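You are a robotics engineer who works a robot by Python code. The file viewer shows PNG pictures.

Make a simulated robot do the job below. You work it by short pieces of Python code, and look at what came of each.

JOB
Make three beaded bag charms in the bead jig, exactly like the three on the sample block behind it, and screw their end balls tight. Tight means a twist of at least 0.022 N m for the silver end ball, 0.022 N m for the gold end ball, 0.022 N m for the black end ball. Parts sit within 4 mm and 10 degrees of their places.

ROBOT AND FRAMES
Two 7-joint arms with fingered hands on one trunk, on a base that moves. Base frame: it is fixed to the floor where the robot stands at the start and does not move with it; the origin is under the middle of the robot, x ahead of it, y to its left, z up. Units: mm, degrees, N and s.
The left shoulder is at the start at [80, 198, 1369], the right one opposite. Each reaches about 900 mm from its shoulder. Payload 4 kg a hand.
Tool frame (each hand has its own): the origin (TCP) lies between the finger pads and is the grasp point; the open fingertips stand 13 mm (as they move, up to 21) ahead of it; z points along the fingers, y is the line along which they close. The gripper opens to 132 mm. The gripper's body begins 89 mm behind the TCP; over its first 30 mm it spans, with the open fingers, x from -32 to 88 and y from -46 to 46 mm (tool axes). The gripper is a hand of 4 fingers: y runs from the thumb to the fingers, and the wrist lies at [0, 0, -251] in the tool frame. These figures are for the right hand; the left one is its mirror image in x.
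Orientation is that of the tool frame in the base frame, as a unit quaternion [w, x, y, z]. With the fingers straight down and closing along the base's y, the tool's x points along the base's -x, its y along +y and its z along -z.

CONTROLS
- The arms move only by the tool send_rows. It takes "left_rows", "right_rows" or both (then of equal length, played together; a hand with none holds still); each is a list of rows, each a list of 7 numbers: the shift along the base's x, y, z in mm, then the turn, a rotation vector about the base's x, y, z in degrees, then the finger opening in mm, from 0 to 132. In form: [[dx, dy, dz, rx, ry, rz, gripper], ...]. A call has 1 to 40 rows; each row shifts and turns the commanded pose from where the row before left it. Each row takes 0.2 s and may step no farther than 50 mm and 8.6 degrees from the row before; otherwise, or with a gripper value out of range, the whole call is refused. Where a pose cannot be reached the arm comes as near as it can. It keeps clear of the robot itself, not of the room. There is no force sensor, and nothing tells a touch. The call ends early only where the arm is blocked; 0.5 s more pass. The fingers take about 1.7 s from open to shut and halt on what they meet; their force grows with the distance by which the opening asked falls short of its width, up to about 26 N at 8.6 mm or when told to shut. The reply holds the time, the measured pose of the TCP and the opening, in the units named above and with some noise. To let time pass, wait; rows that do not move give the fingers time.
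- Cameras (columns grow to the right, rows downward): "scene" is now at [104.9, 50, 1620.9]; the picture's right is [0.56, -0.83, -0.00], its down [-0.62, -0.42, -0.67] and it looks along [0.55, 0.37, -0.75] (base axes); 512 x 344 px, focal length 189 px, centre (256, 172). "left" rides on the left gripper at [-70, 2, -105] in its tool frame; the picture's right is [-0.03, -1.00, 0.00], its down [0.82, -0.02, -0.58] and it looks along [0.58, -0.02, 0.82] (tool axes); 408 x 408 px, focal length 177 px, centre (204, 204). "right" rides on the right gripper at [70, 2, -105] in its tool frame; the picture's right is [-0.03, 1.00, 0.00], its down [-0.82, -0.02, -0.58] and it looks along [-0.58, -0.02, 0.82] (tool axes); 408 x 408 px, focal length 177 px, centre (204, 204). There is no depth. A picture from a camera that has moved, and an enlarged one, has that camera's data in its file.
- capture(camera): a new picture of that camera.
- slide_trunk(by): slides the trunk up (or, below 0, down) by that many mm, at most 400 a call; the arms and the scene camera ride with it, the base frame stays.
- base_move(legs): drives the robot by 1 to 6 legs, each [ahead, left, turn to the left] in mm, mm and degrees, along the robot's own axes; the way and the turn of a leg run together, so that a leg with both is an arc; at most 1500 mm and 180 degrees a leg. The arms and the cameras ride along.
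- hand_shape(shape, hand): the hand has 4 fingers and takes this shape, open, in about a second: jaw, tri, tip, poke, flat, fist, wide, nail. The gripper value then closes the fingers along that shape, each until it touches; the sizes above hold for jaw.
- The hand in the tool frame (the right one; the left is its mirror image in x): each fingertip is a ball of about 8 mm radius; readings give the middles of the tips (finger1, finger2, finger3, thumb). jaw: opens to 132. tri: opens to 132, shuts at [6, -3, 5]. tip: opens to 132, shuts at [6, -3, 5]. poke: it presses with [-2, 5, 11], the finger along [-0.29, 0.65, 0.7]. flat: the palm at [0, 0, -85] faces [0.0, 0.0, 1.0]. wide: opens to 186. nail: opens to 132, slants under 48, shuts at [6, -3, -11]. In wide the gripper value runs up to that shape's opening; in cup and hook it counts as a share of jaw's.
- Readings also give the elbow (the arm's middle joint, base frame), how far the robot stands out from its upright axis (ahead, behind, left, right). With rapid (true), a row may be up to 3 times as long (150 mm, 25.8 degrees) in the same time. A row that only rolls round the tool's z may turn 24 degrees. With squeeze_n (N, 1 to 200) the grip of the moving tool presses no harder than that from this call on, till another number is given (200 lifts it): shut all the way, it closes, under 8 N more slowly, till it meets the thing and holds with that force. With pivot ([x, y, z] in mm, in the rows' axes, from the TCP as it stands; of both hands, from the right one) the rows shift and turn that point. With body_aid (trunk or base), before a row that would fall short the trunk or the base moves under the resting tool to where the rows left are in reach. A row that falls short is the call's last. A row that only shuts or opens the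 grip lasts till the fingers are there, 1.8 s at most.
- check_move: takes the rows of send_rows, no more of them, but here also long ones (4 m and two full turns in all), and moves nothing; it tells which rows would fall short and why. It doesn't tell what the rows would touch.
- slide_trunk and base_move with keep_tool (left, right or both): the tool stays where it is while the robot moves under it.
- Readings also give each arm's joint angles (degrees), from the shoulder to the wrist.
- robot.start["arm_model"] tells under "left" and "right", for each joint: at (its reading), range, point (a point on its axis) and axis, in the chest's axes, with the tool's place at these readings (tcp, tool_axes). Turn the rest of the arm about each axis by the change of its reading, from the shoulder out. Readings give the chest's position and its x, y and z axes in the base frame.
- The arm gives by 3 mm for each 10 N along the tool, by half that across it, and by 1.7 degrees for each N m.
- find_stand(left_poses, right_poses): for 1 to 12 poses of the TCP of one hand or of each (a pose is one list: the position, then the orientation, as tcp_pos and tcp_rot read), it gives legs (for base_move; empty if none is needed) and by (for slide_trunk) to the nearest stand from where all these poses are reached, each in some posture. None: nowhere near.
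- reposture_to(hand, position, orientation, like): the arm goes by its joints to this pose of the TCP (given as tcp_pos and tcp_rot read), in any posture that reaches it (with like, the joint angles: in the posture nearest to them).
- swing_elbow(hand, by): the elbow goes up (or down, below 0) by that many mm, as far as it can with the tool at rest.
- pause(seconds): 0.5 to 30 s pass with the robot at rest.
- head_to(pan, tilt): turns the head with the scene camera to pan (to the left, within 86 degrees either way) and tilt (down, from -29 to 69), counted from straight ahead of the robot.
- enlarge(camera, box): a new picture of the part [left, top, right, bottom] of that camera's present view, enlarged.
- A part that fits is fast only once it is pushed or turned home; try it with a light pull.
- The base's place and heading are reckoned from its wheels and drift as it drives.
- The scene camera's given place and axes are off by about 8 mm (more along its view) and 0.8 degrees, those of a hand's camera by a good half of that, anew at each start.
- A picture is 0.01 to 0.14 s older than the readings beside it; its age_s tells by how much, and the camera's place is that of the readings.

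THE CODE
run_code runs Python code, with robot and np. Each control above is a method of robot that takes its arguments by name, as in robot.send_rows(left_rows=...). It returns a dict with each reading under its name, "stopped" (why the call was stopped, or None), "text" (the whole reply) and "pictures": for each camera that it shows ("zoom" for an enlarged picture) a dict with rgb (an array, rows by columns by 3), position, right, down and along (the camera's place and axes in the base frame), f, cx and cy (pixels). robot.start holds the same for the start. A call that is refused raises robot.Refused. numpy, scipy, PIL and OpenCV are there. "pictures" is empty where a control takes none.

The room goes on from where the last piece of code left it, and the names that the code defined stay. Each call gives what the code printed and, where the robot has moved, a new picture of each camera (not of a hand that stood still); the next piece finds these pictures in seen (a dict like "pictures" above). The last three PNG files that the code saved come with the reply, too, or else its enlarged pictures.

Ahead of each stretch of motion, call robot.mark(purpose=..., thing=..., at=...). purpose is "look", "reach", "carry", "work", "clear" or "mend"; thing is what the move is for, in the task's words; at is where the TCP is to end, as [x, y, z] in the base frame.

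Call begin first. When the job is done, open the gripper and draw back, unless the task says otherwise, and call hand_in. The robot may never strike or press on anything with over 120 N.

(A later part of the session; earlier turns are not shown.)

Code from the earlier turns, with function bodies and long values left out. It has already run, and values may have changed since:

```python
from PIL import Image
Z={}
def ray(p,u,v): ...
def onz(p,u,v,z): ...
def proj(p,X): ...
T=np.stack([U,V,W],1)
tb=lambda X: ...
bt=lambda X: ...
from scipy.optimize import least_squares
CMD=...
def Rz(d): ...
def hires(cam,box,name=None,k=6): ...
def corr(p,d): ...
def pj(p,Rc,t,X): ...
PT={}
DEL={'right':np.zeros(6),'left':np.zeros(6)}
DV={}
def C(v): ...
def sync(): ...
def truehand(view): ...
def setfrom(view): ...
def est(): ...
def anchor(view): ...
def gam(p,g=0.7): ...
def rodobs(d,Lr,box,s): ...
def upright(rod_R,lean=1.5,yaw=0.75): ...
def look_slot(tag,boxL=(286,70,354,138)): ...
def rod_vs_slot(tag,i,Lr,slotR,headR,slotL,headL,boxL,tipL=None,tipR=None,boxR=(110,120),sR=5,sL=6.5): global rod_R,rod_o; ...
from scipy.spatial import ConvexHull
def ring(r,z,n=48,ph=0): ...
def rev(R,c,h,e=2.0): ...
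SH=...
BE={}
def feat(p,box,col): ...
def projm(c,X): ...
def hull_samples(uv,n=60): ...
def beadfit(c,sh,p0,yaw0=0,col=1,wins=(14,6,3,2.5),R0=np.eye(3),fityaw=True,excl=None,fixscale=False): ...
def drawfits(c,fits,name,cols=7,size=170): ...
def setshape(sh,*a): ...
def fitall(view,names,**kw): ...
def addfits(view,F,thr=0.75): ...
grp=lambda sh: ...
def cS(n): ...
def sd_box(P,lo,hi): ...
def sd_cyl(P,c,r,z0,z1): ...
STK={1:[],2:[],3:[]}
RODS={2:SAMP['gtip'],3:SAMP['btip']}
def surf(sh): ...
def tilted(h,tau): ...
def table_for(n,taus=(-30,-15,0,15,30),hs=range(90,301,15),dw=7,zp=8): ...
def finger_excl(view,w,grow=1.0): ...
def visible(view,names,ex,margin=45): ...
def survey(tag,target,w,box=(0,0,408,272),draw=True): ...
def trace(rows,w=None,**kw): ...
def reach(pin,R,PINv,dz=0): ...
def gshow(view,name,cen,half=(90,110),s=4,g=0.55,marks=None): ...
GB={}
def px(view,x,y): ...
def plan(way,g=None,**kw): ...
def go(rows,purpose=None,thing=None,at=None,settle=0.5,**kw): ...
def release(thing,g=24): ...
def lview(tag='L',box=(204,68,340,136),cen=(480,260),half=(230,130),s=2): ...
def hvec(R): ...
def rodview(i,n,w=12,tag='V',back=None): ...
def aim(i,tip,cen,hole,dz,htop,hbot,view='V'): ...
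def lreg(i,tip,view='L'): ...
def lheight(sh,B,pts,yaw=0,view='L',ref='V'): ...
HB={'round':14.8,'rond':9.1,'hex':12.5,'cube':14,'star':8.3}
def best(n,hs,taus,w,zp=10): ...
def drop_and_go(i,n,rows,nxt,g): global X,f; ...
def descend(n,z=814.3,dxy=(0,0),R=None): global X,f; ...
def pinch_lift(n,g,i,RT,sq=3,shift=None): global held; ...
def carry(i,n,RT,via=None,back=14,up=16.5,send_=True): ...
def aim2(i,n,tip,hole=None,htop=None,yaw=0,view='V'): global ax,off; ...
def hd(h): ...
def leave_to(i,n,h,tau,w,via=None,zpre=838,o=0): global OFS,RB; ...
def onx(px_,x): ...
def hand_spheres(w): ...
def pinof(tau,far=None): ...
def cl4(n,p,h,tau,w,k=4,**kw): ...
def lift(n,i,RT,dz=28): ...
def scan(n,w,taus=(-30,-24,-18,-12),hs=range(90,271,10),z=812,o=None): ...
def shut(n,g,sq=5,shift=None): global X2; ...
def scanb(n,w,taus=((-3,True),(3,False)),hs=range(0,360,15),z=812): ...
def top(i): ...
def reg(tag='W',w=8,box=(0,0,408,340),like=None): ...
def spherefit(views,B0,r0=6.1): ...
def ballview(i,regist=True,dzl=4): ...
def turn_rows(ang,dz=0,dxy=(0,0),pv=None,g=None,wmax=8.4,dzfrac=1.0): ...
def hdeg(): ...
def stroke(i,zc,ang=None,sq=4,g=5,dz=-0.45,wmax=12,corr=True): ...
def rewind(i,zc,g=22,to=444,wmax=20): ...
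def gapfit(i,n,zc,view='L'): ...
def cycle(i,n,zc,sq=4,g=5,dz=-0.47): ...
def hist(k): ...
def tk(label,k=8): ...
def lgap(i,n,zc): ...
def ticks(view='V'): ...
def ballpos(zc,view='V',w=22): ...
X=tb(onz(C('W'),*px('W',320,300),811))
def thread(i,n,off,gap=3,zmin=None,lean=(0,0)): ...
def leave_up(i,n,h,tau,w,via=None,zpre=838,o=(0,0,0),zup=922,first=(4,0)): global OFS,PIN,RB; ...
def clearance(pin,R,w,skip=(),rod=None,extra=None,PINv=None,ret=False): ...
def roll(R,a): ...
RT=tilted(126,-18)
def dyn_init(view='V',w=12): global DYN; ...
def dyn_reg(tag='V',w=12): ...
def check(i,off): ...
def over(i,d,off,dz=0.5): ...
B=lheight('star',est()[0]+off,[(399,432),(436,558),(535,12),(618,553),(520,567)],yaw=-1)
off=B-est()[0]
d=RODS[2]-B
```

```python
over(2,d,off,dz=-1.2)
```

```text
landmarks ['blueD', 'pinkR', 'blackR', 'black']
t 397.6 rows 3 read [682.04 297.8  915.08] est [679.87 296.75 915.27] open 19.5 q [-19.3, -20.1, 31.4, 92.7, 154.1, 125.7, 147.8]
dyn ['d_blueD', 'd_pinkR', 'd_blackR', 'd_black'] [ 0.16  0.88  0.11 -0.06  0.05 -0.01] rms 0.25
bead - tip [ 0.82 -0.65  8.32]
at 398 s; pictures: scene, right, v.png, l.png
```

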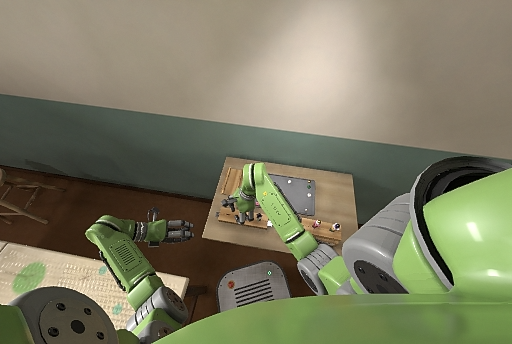

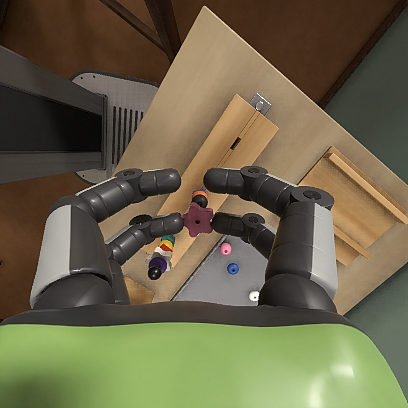

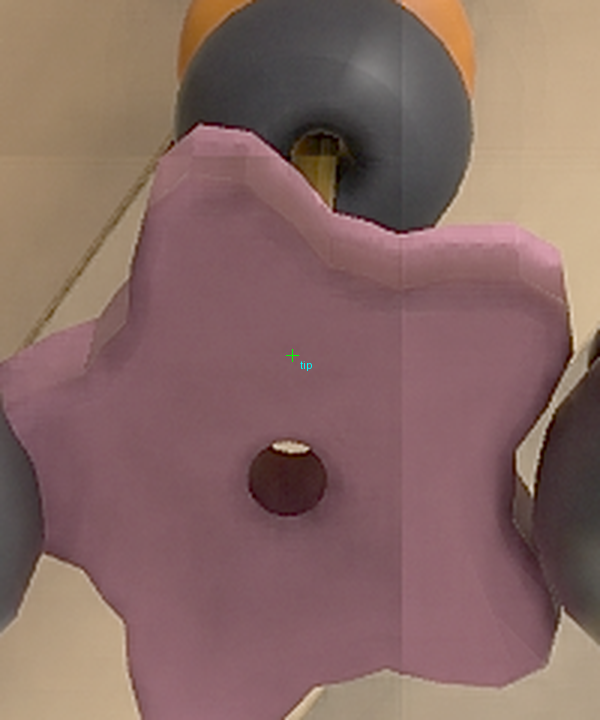

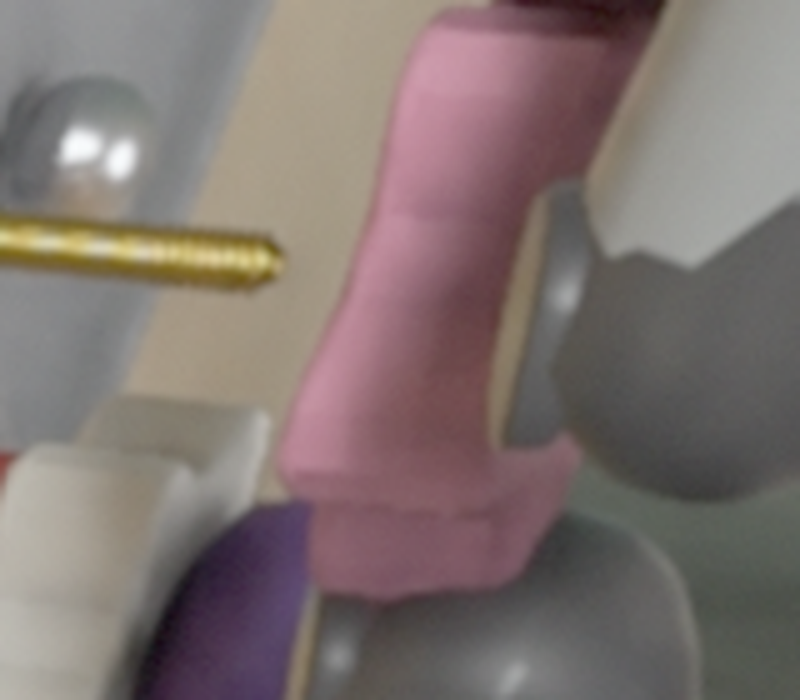

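```python
pe,Re=est();d=RODS[2]-(pe+off)
r=go(plan([(pe+np.r_[d[:2],-2.3],Re)],n=2));check(2,off)
```

```text
t 398.7 rows 2 read [682.45 298.27 912.38] est [679.87 296.75 913.16] open 19.5 q [-19.3, -20.0, 31.0, 92.5, 154.5, 125.0, 148.0]
dyn ['d_blueD', 'd_pinkR', 'd_black'] [ 0.07  0.65  0.58 -0.03 -0.02  0.01] rms 0.29
bead - tip [ 0.5  -0.7   5.69]
at 399 s; pictures: scene, v.png, l.png
```

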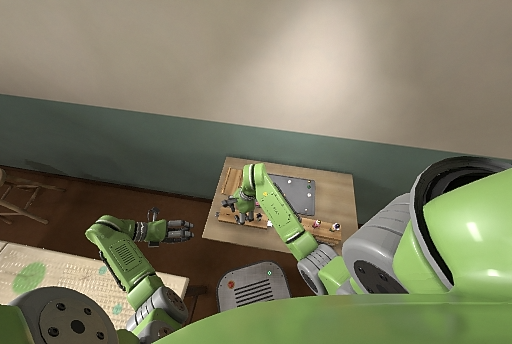

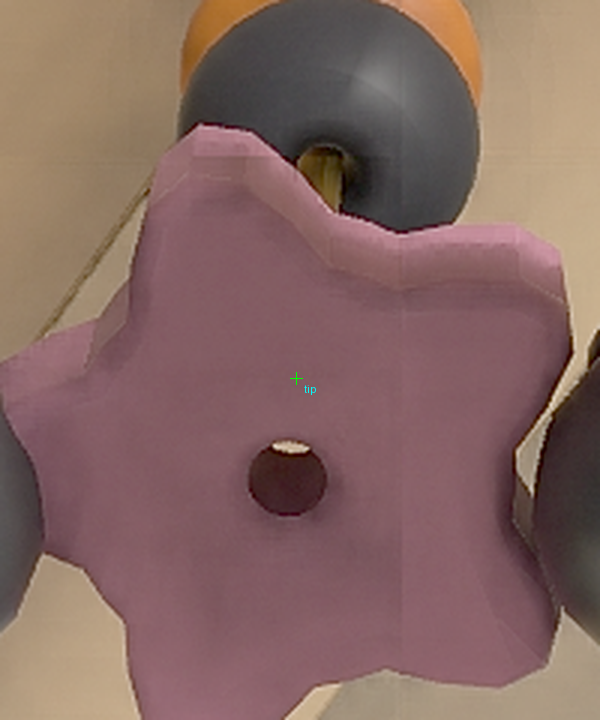

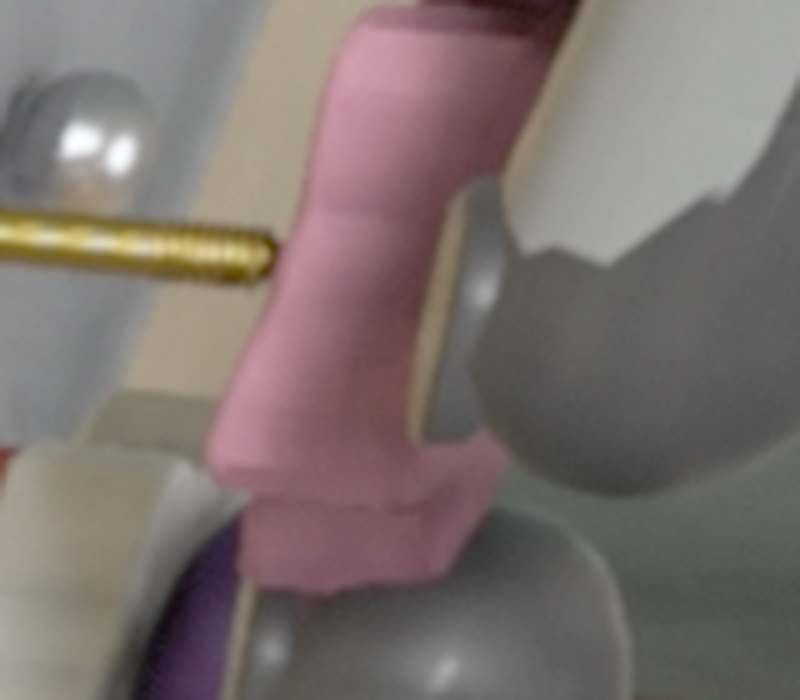

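```python
def lfit(sh,B,pts,yaw=0,view='L'):
    cl=C(view);E=np.array([px(view,*q) for q in pts])
    def res(s):
        uv=projm(cl,B+np.array([s[0],0,s[1]])+SH[sh]['pts']@Rz(yaw).T);eq=ConvexHull(uv).equations
        return (E@eq[:,:2].T+eq[:,2]).max(1)
    s=least_squares(res,[0.,0.]);print('left says du,dz',s.x,'res',s.fun);return s.x
lreg(2,(282,257));lfit('star',est()[0]+off,[(208,462),(246,580),(368,12),(440,577),(330,592)],yaw=-2)
```

```text
left shift [ 0.08  2.31  1.28 -0.08 -0.02  0.04]
left says du,dz [-0.17  0.39] res [-0.31 -0.05 -0.6  -0.83 -0.14]
at 399 s; pictures: none, as the robot has not moved
```

```python
g=CMD['right'][2]
r=go([[*map(float,T@np.array([-0.5,0.9,-0.8])),0,0,0,g],[0,0,-2.4,0,0,0,g],[0,0,-3.3,0,0,0,g]])
hires('right',[136,136,272,272],'G1');anchor('G1');gshow('G1','g',proj(C('G1'),bt(est()[0]+BE['pstar']['off'])),half=(170,130),s=2)
```

```text
t 400.1 rows 3 read [681.01 298.98 906.28] est [679.87 296.96 906.33] open 19.5 q [-19.5, -19.5, 30.1, 91.9, 155.4, 123.4, 148.9]
at 400 s; pictures: scene, right, g.png
```

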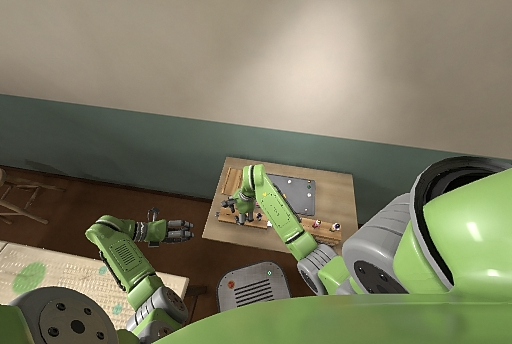

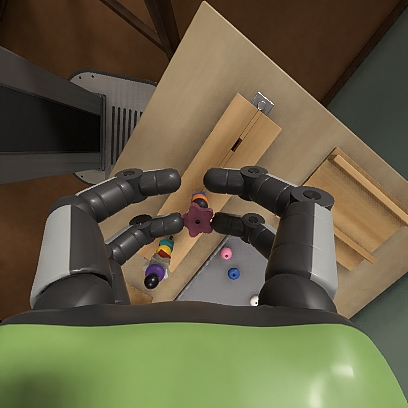

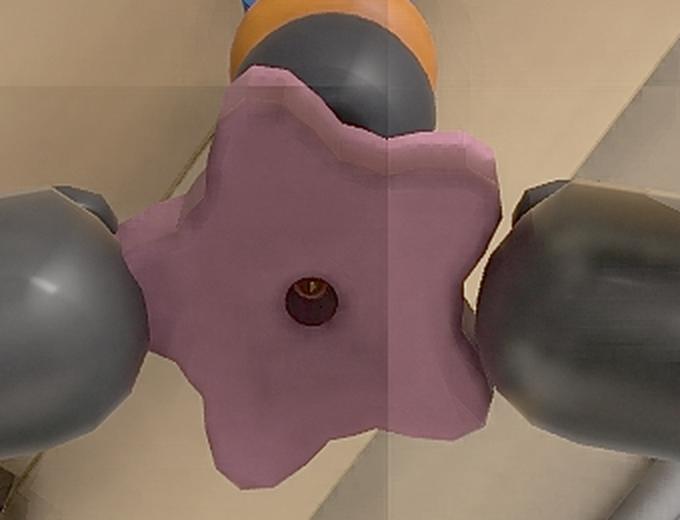

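```python
pe,Re=est()
r=go(plan([(pe+[0,0,-19.5],Re)],n=3))
scan('whiteR',24,taus=(-16,-12,-8),z=813.5)
```

```text
t 401.6 rows 3 read [679.73 298.76 886.38] est [679.87 296.96 886.83] open 19.5 q [-19.7, -18.6, 27.5, 90.5, 158.0, 118.7, 150.8]
whiteR -16 90:1rim 100:1rim 110:1rim 120:2rim 130:3rim 140:5rim 150:7rim 160:7wal 170:5wal 180:5wal 190:5wal 200:7wal 210:7rim 220:5rim 230:3rim 240:2rim 250:1rim 260:1rim 270:1rim
whiteR -12 90:1rim 100:1rim 110:1rim 120:2rim 130:3rim 140:5rim 150:7rim 160:11rim 170:15rim 180:20rim 190:15rim 200:11rim 210:7rim 220:5rim 230:3rim 240:2rim 250:1rim 260:1rim 270:1rim
whiteR -8 90:1rim 100:1rim 110:1rim 120:2rim 130:3rim 140:5rim 150:8rim 160:11rim 170:16rim 180:20rim 190:16rim 200:11rim 210:8rim 220:5rim 230:3rim 240:2rim 250:1rim 260:1rim 270:1rim
at 402 s; pictures: scene, right
```

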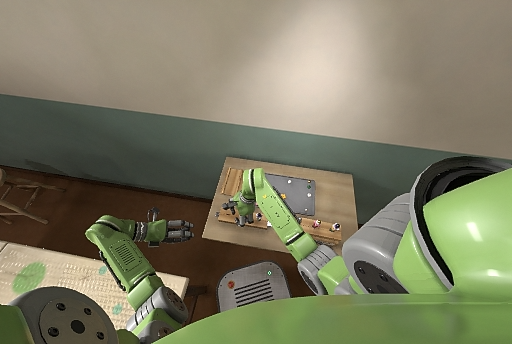

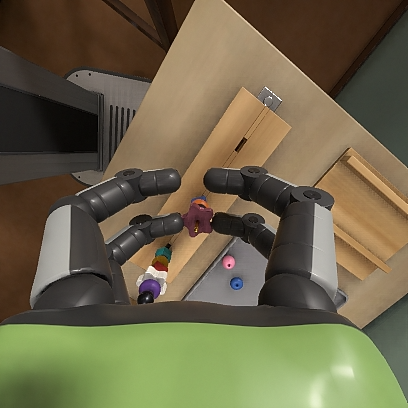

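```python
sync();rows=leave_up(2,'whiteR',162,-13,24,zup=924)
for x in rows[:3]: x[6]=32
drop_and_go(2,'pstar',rows,'whiteR',32)
```

```text
12 (17, 'rod3') True
released 402.6 30.5
t 405.9 rows 12 read [905.39 109.73 837.95] est [903.64 108.5  838.  ] open 23.0 q [16.5, 10.2, 23.2, 51.3, 145.8, 118.9, 76.8]
pnp V [-0.5  -0.96 -0.13 -0.01 -0.11  0.06] rms 1.51 max 2.6
used ['silver', 'white1', 'ystar', 'whiteR', 'white2'] | pinch [902.92 109.49 837.79] | bead [903.87 108.12 811.4 ] map diff [ 0.23 -0.37  0.  ] yaw 0.0 scale 1.004 inl 1.00
at 406 s; pictures: scene, right, fits.png, l.png
```

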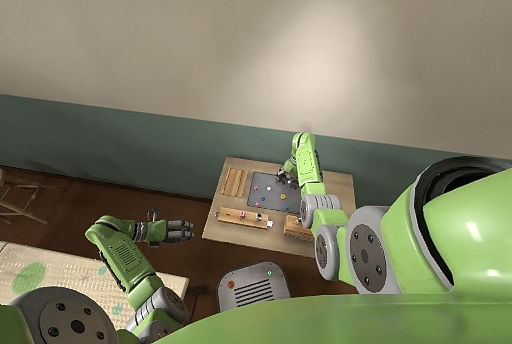

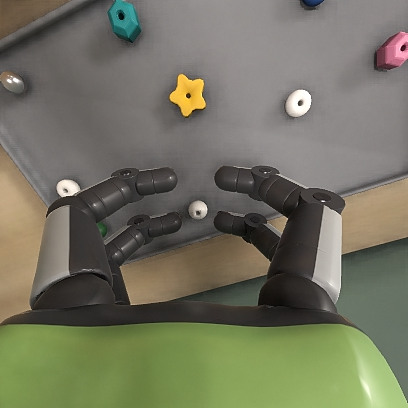

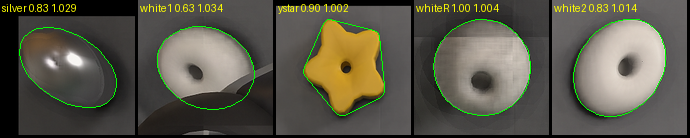

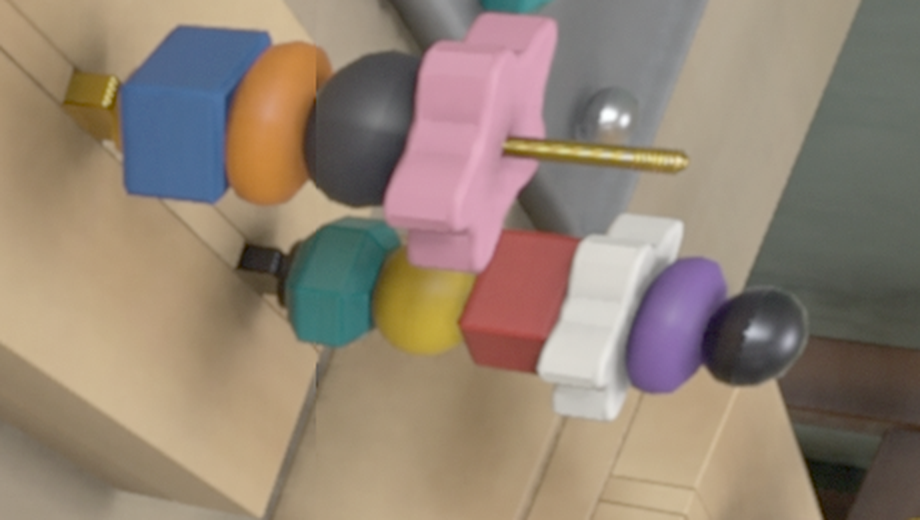

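```python
descend('whiteR',z=813.0)
```

```text
t 407.4 rows 3 read [905.24 108.69 813.34] est [903.87 108.12 813.  ] open 23.0 q [16.8, 12.9, 18.8, 48.8, 149.2, 112.3, 79.1]
pnp V [-0.72 -0.52 -0.61  0.01 -0.15  0.02] rms 1.58 max 3.7
used ['white1', 'whiteR', 'white2'] | pinch [903.64 107.15 813.72] | bead [904.12 108.28 811.4 ] map diff [ 0.48 -0.22  0.  ] yaw -0.0 scale 1.007 inl 1.00
bead - pinch [ 0.48  1.13 -2.32]
at 407 s; pictures: scene, right, v.png
```

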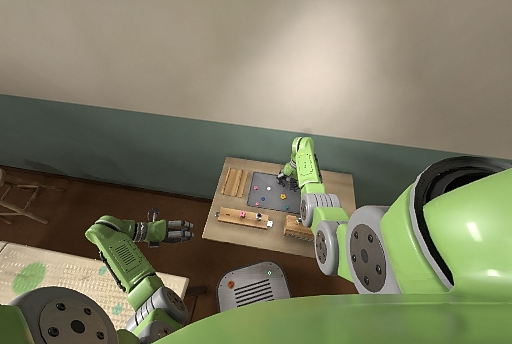

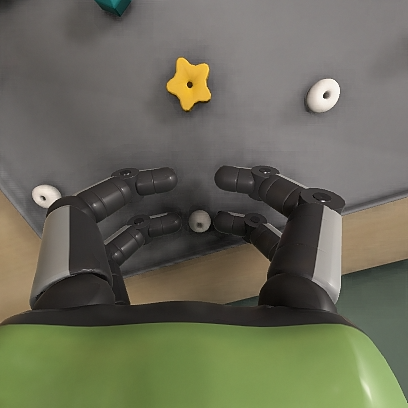

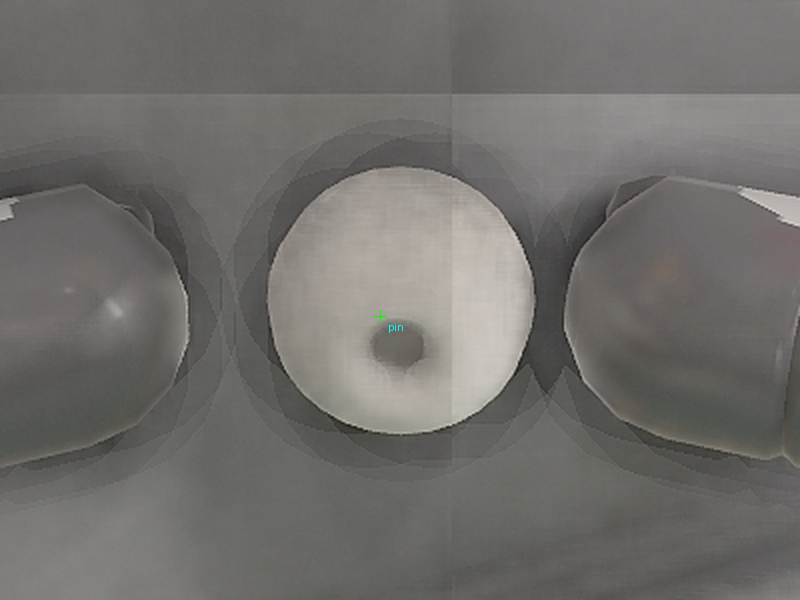

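```python
pe,Re=est()
shut('whiteR',9,sq=3.5,shift=1.1*Re[:,1]+[0,0,0.2]);Image.open('g.png').save('g0.png')
RT=tilted(126,-13)
lift('whiteR',2,RT)
```

```text
408.8 13.7 [[18.1, 10.1, -11.7], [-18.7, 13.9, -10.9], [-18.0, -15.4, -10.9], [17.7, -15.5, -12.5]]
409.3 13.6 [[18.1, 10.1, -11.7], [-18.7, 13.9, -10.9], [-18.0, -15.4, -10.9], [17.7, -15.5, -12.5]]
t 411.1 rows 4 read [906.08 108.88 842.64] est [903.98 108.2  841.92] open 13.6 q [16.8, 9.5, 23.9, 52.2, 145.1, 119.9, 75.5]
[[18.1, 10.1, -11.7], [-18.7, 13.9, -10.9], [-18.0, -15.4, -10.9], [17.7, -15.5, -12.5]]
at 411 s; pictures: scene, right, g0.png, g.png
```

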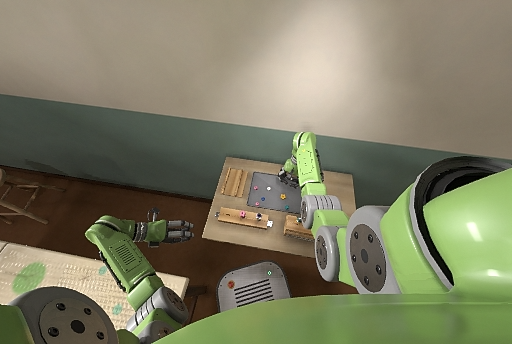

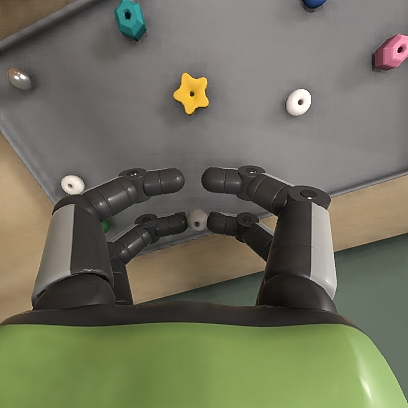

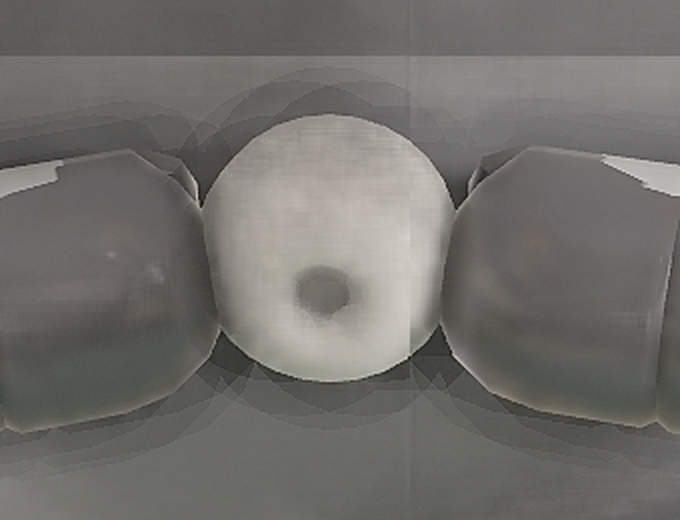

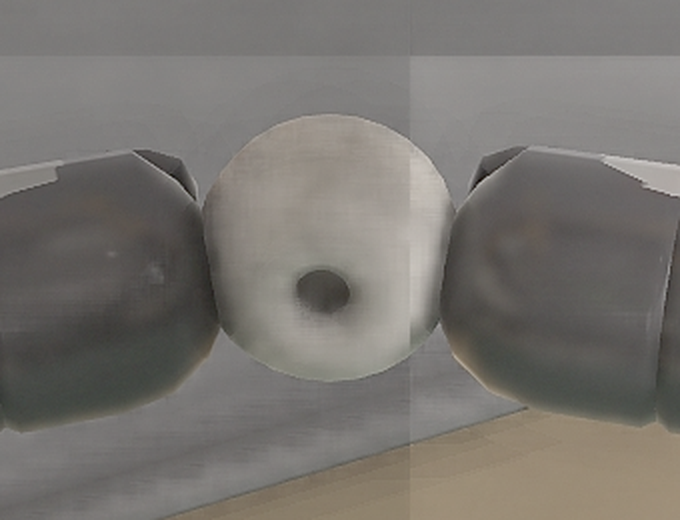

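```python
rows=carry(2,'whiteR',RT,via=[((840,200,892),tilted(145,-13)),((765,285,924),tilted(130,-13))],back=10,up=15.5)
```

```text
12 (21, 'wall')
t 414.8 rows 12 read [688.37 289.54 917.94] est [685.46 288.43 917.6 ] open 13.6 q [-21.3, -19.5, 30.7, 93.5, 147.7, 127.7, 147.8]
pnp V [-0.89 -0.19 -0.37  0.01 -0.02  0.03] rms 0.31 max 0.4
used ['teal2', 'ystar', 'white2', 'blueD'] pinch [686.22 288.69 919.  ]
at 415 s; pictures: scene, right, v.png, l.png
```

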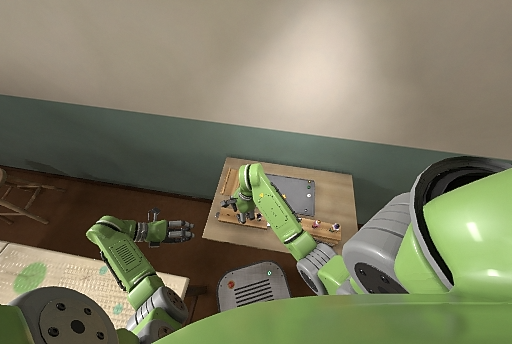

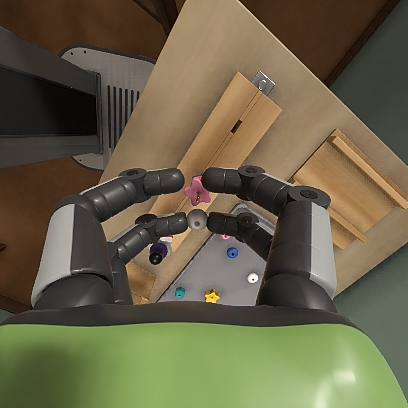

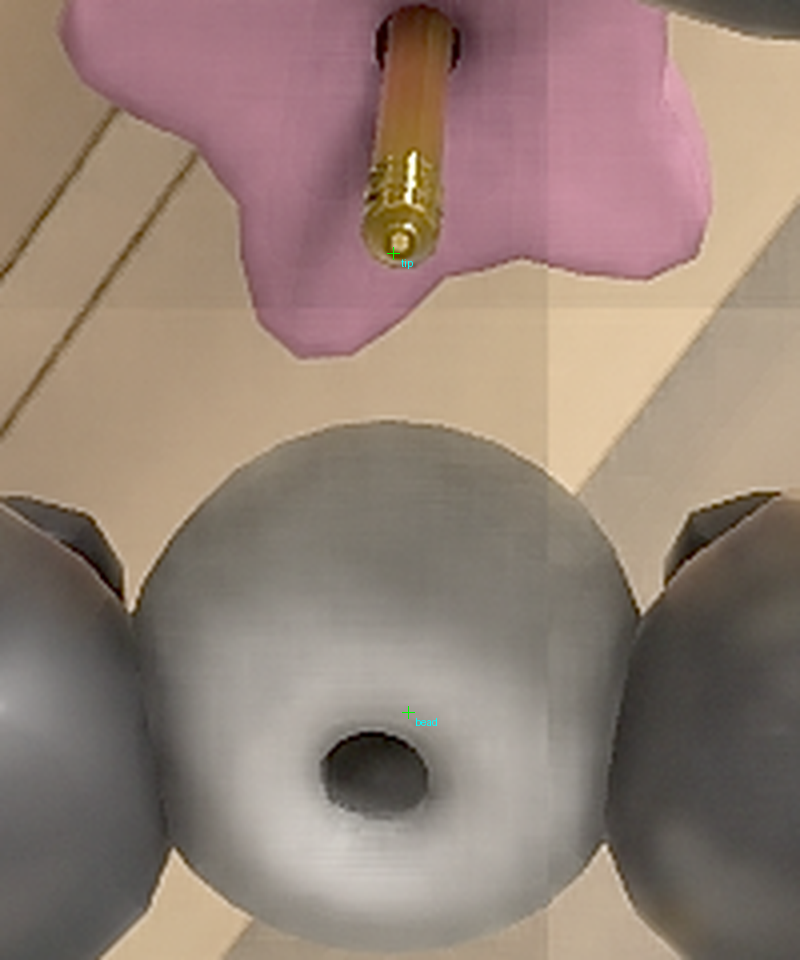

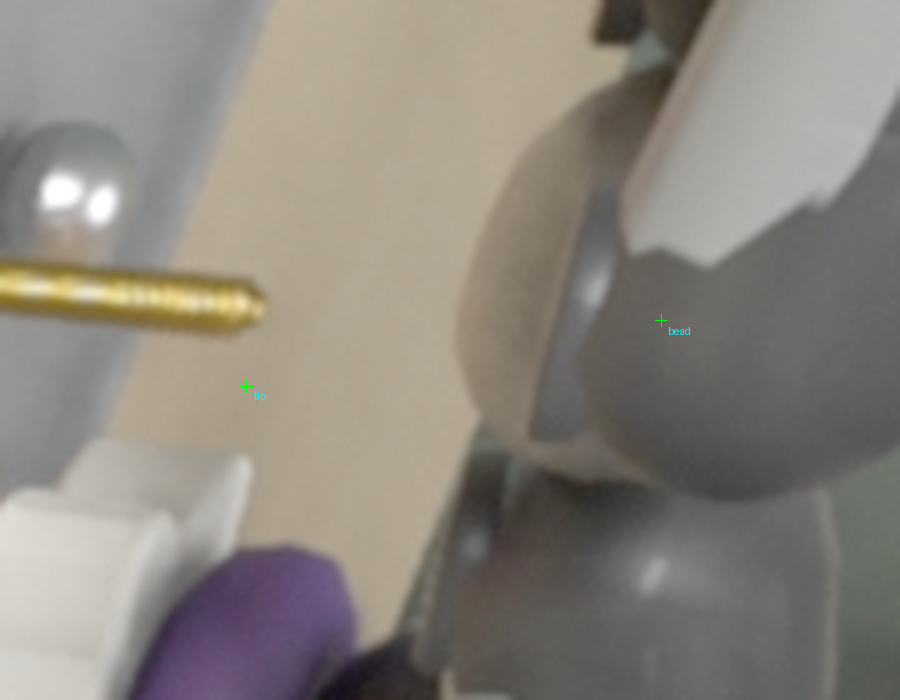

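```python
d=aim2(2,'whiteR',(399,241),(375,775),htop=5.8)
lreg(2,(268,309))
B=lheight('round',est()[0]+off,[(456,335),(470,250),(520,158),(575,108),(635,76),(478,408),(530,460)]);print(B,B-est()[0])
off=B-est()[0];d=RODS[2]-B;print(d)
over(2,d,off,dz=min(0.5,d[2]+7.4+3.5))
```

```text
tip [679.48 297.   902.1 ] moved [-0.11  0.47  0.  ]
bead [685.16 289.19 916.48] off [-1.06  0.5  -2.52] yaw 0.0 scale 1.002 inl 0.67 lean [-1.63 -1.23] shift [-5.89  7.65 -6.98]
left shift [-0.16  2.17  1.34 -0.08 -0.02  0.03]
along ray [0.94] res [ 0.97  0.5   0.14 -1.01 -2.2   0.6   0.78]
[685.37 288.82 915.64] [-0.85  0.13 -3.35]
[ -5.89   8.18 -13.54]
landmarks ['teal2', 'ystar', 'white2', 'blueD', 'black']
t 416.2 rows 3 read [682.52 297.37 915.33] est [680.33 296.87 916.35] open 13.6 q [-23.0, -18.8, 29.9, 93.2, 148.4, 126.4, 150.2]
dyn ['d_ystar', 'd_white2', 'd_blueD', 'd_black'] [-0.04  0.06  0.45 -0.02 -0.03  0.01] rms 0.14
bead - tip [ 0.06 -0.27 10.53]
at 416 s; pictures: scene, right, fits.png, v.png, l.png
```

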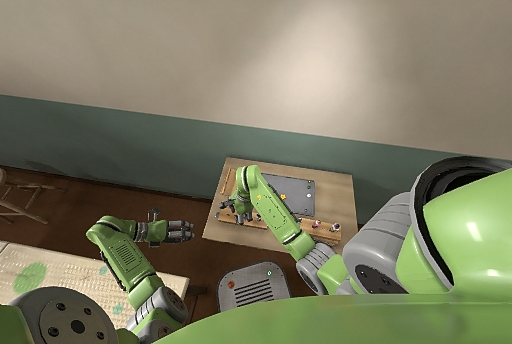

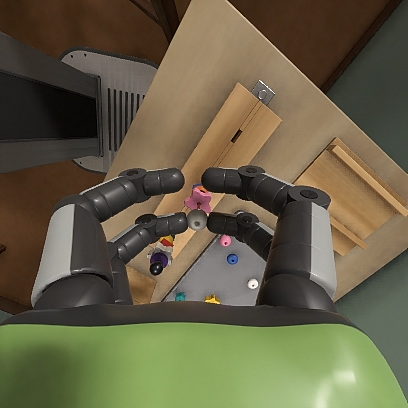

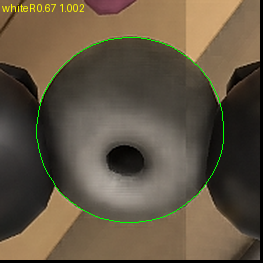

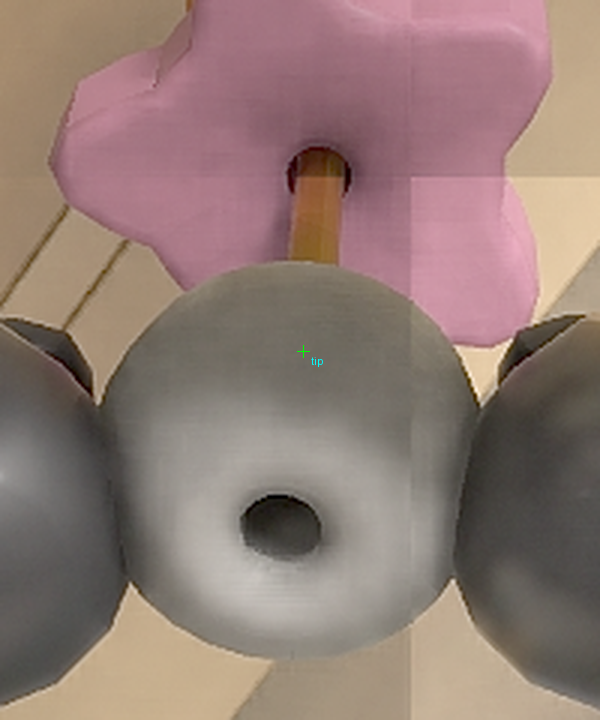

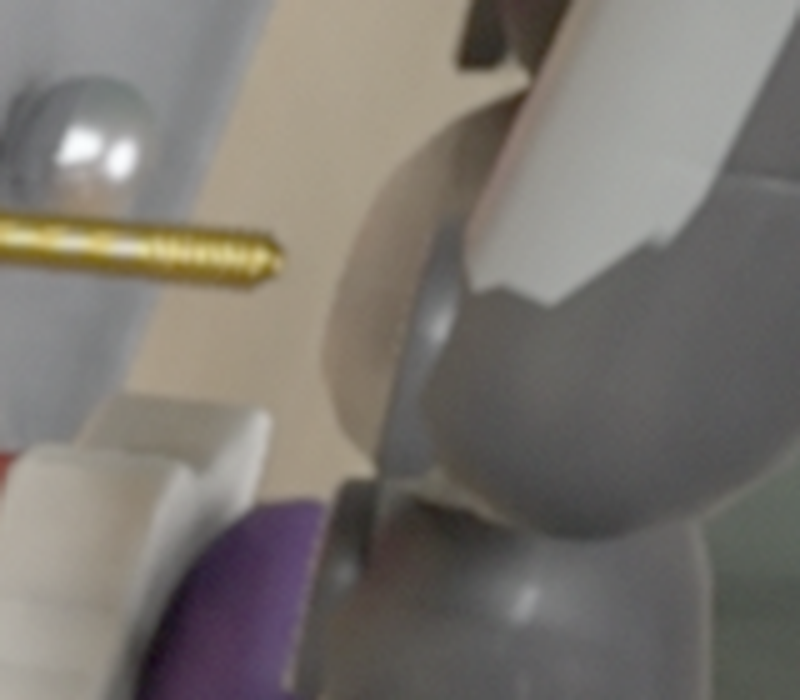

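```python
thread(2,'whiteR',off,gap=2.2)
print(BE['gold'])
for h in(174,180,186):
    for tau in(3,6,10): print(h,tau,cl4('gold',np.r_[BE['gold']['p'][:2],813]+[-0.5,0,0],h,tau,19,k=4))
```

```text
t 417.8 rows 4 read [680.98 297.58 894.33] est [680.33 296.87 895.15] open 13.6 q [-23.0, -17.7, 26.9, 91.7, 151.5, 121.1, 152.6]
{'sh': 'ball', 'col': 1, 'p': array([923.59,  10.24, 810.1 ]), 'yaw': np.float64(3.3724624706910346e-07), 'on': True}
174 3 [(0.7, 'rim'), (3.3, 'gold'), (6.3, 'wall'), (17.3, 'green')]
174 6 [(0.7, 'rim'), (3.3, 'gold'), (13.5, 'wall'), (17.3, 'green')]
174 10 [(0.7, 'rim'), (3.3, 'gold'), (17.3, 'green'), (23.2, 'wall')]
180 3 [(1.4, 'rim'), (3.3, 'gold'), (6.0, 'wall'), (17.2, 'green')]
180 6 [(1.4, 'rim'), (3.3, 'gold'), (13.2, 'wall'), (17.2, 'green')]
180 10 [(1.4, 'rim'), (3.3, 'gold'), (17.2, 'green'), (23.1, 'wall')]
186 3 [(0.7, 'rim'), (3.3, 'gold'), (6.3, 'wall'), (15.6, 'green')]
186 6 [(0.7, 'rim'), (3.3, 'gold'), (13.5, 'wall'), (15.6, 'green')]
186 10 [(0.7, 'rim'), (3.3, 'gold'), (15.6, 'green'), (23.2, 'wall')]
at 418 s; pictures: scene, right, v.png, l.png
```

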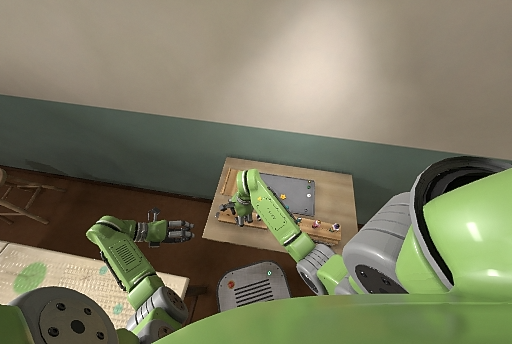

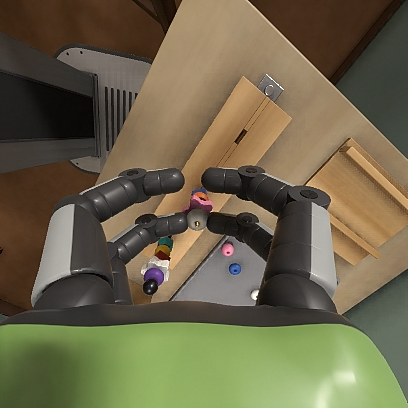

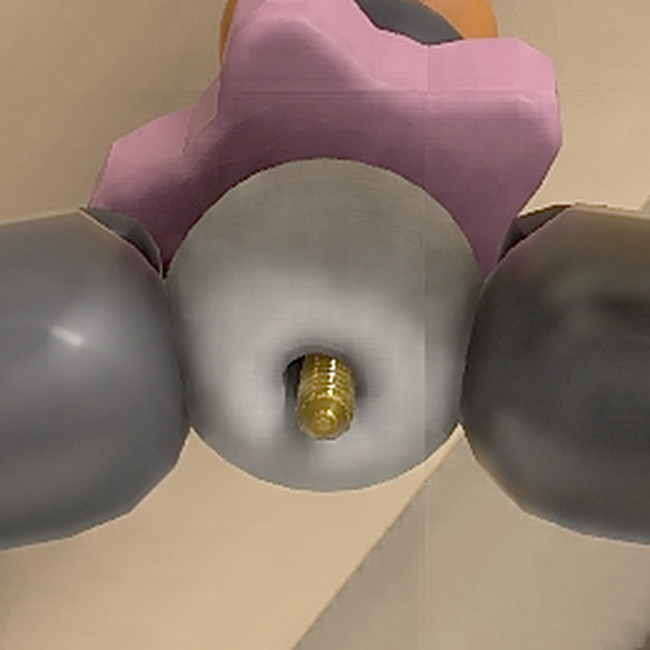

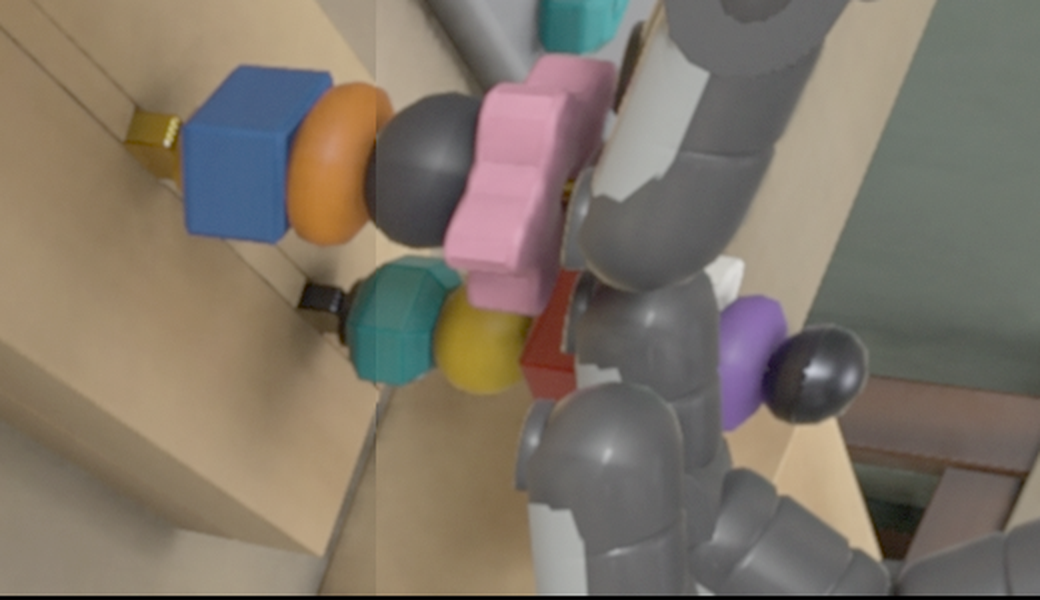

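```python
PIN=pinof(6);sync();pe,Re=est();print(pe)
rows=leave_up(2,'gold',180,6,19,zup=pe[2]+30,via=[((755,290,930),tilted(138,-8)),((860,140,895),tilted(165,2)),((916,25,865),tilted(178,6))])
for x in rows[:3]: x[6]=24
drop_and_go(2,'whiteR',rows,'gold',24)
c=C('V');gshow('V','v',proj(c,bt(X)),half=(250,170),s=1.8,marks={str(k):proj(c,bt([u_,v_,z_])) for k,(u_,v_,z_) in enumerate([(931,25,804),(933.5,25,808.4),(931,-5,804),(933.5,-5,808.4),(920,-17,804),(920,-19.5,808.4)])})
```

```text
[659.08 324.69 902.79]
15 (13, 'wall') True
released 418.8 23.4
t 422.8 rows 15 read [926.68  10.63 834.46] est [923.59  10.24 838.  ] open 18.3 q [27.8, 5.1, 21.9, 59.9, 151.0, 96.5, 58.3]
pnp V [-1.41 -1.39  1.58  0.02 -0.02  0.  ] rms 0.59 max 0.9
used ['green', 'gold'] | pinch [925.38   9.67 833.45] | bead [923.81   9.58 810.1 ] map diff [ 0.22 -0.66  0.  ] yaw 0.0 scale 0.956 inl 0.77
at 423 s; pictures: scene, right, fits.png, l.png, v.png
```

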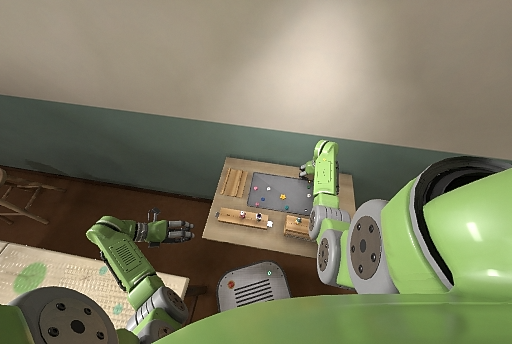

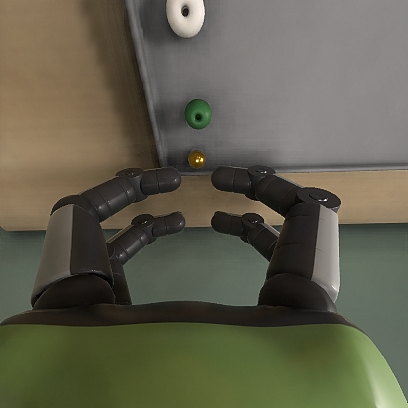

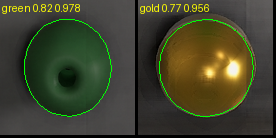

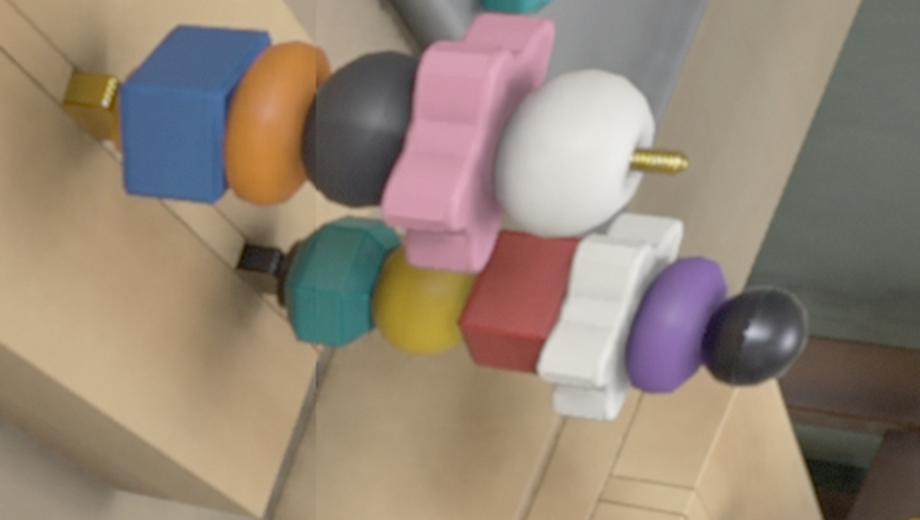

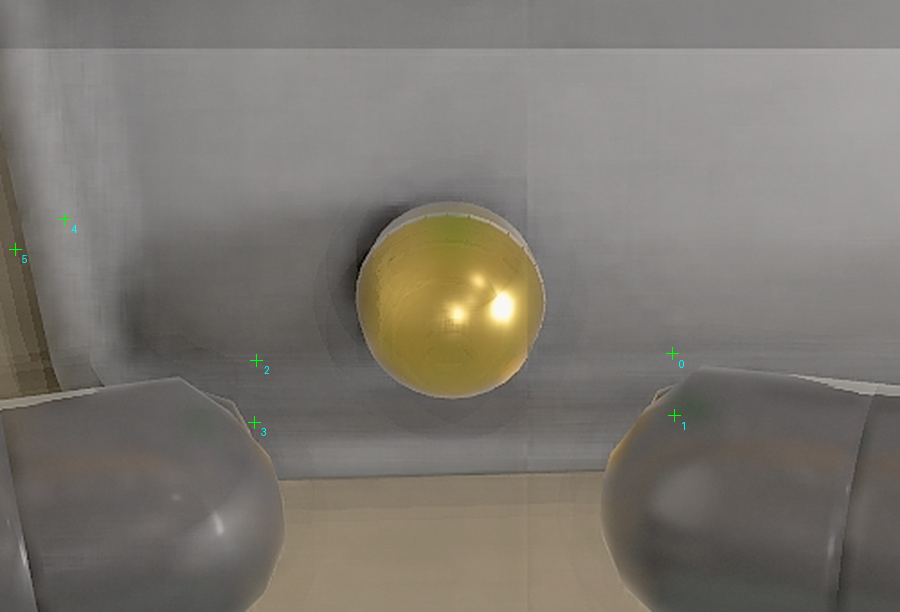

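```python
descend('gold',z=812.6,dxy=(0,0.6))
```

```text
t 424.4 rows 3 read [924.74  11.4  816.44] est [923.81  10.18 812.6 ] open 18.9 q [27.8, 7.3, 19.1, 57.0, 152.8, 92.8, 59.8]
pnp V [-0.98 -1.79  0.78  0.02 -0.02  0.01] rms 0.53 max 0.7
used ['green', 'gold'] | pinch [923.86  10.7  813.56] | bead [923.67   9.64 810.1 ] map diff [ 0.08 -0.6   0.  ] yaw 0.0 scale 0.960 inl 0.65
bead - pinch [-0.19 -1.06 -3.46]
at 424 s; pictures: scene, right, v.png
```

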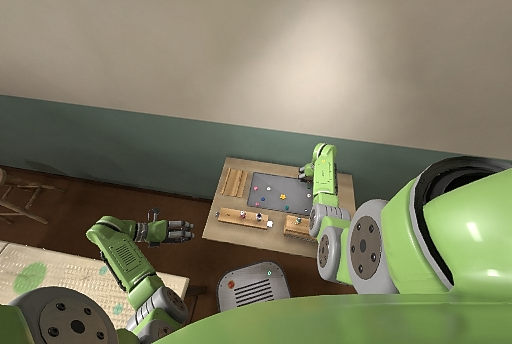

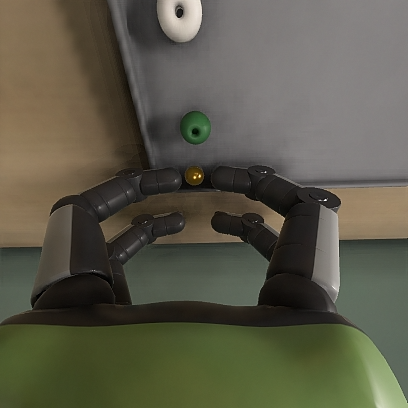

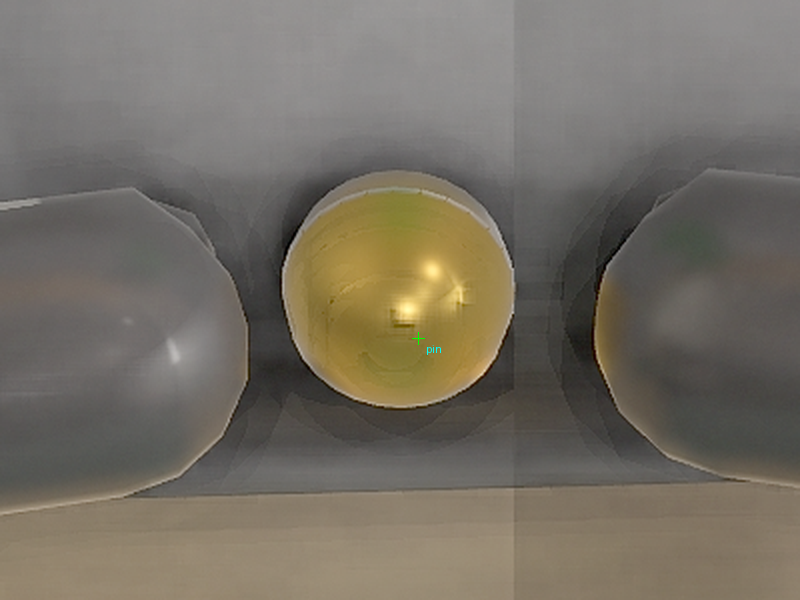

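```python
r=go([[0,0,0.5,0,0,0,15.5]]);print(r['right_fingertips'])
hires('right',[136,136,272,272],'G0');anchor('G0');gshow('G0','g',proj(C('G0'),bt(X)),half=(200,150),s=2)
```

```text
t 425.7 rows 1 read [924.71  12.32 816.71] est [923.86  10.7  814.06] open 14.7 q [27.8, 7.0, 19.3, 57.2, 152.8, 92.9, 59.7]
[[17.5, 16.2, -11.4], [-18.2, 16.1, -10.9], [-17.7, -16.4, -10.4], [19.2, -14.7, -10.9]]
at 426 s; pictures: scene, right, g.png
```

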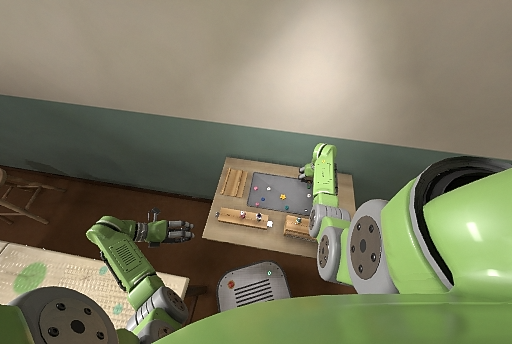

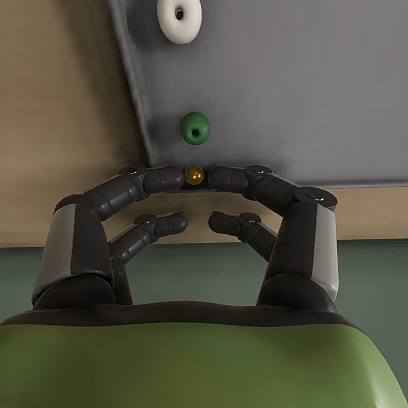

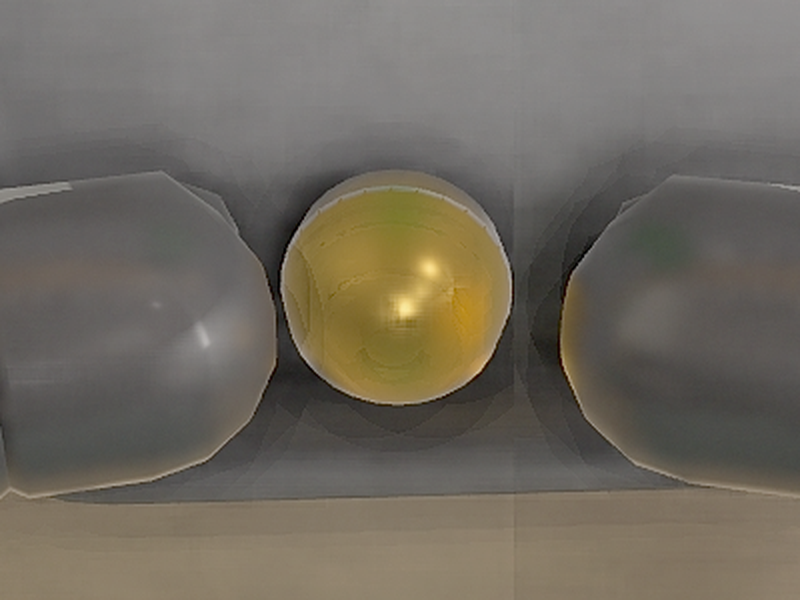

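```python
def ball_in_hand(view,L,R_,Tp,Bt,r=6.1,gb=None):
    c=C(view);P,R=truehand(view);b=gb or GB[view];q=lambda x,y:ray(c,b[0]+x/b[2],b[1]+y/b[2])[1]
    dl,dr=q(*L),q(*R_);dt,db=q(*Tp),q(*Bt);dist=r/np.sin(np.arccos(dl@dr)/2)
    a=dt+db;a/=np.linalg.norm(a);m=dl+dr;m/=np.linalg.norm(m);y=c['right'];a=a+((m-a)@y)*y
    return R.T@(c['position']+a*dist-P)-PIN
print('gold now',ball_in_hand('G0',(281,287),(512,287),(397,170),(397,405)))
# black ball on the mat, same crop rule (centre of crop = fitted ball), width 238 px against 231 px here
print('distance ratio',238/231, 'fingers gap px',561-277,'->',(561-277)/2*108.5/1062)
```

```text
gold now [ 2.26 -1.14  1.85]
distance ratio 1.0303030303030303 fingers gap px 284 -> 14.507532956685498
at 426 s; pictures: none, as the robot has not moved
```

```python
pe,Re=est();CMD['right'][0][2]+=1.3
shut('gold',5,sq=4,shift=-0.7*Re[:,1]+0.4*hvec(Re)+[0,0,-1.9])
```

```text
429.2 7.7 [[18.1, 12.0, -10.7], [-18.4, 7.6, -13.0], [-17.6, -8.6, -13.5], [19.6, -12.6, -12.0]]
429.8 6.9 [[18.1, 12.0, -10.7], [-18.4, 7.6, -13.0], [-18.4, -8.5, -12.7], [19.6, -12.6, -12.0]]
at 430 s; pictures: scene, right, g.png
```

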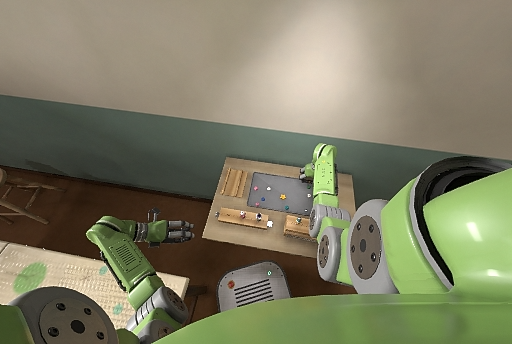

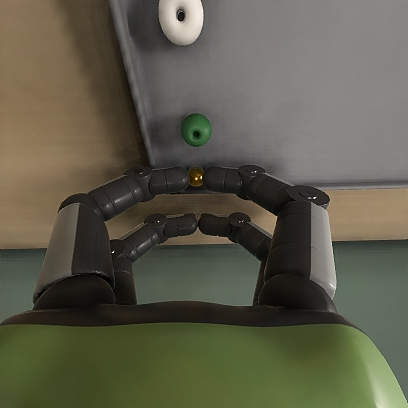

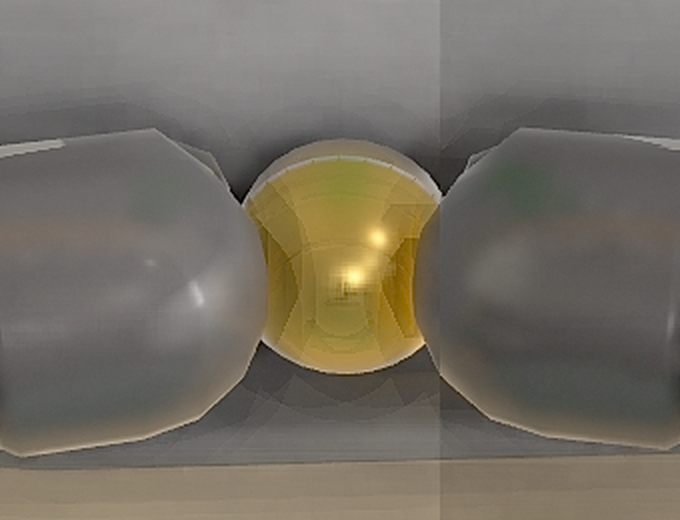

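```python
RT=tilted(438,6)
lift('gold',2,RT)
```

```text
t 431.9 rows 4 read [923.71  10.19 844.47] est [923.46  10.   841.46] open 6.6 q [28.0, 4.2, 23.2, 61.0, 150.1, 99.4, 56.8]
[[18.1, 12.0, -10.7], [-18.4, 7.6, -13.0], [-18.4, -8.5, -12.7], [19.2, -11.7, -10.6]]
at 432 s; pictures: scene, right, g.png
```

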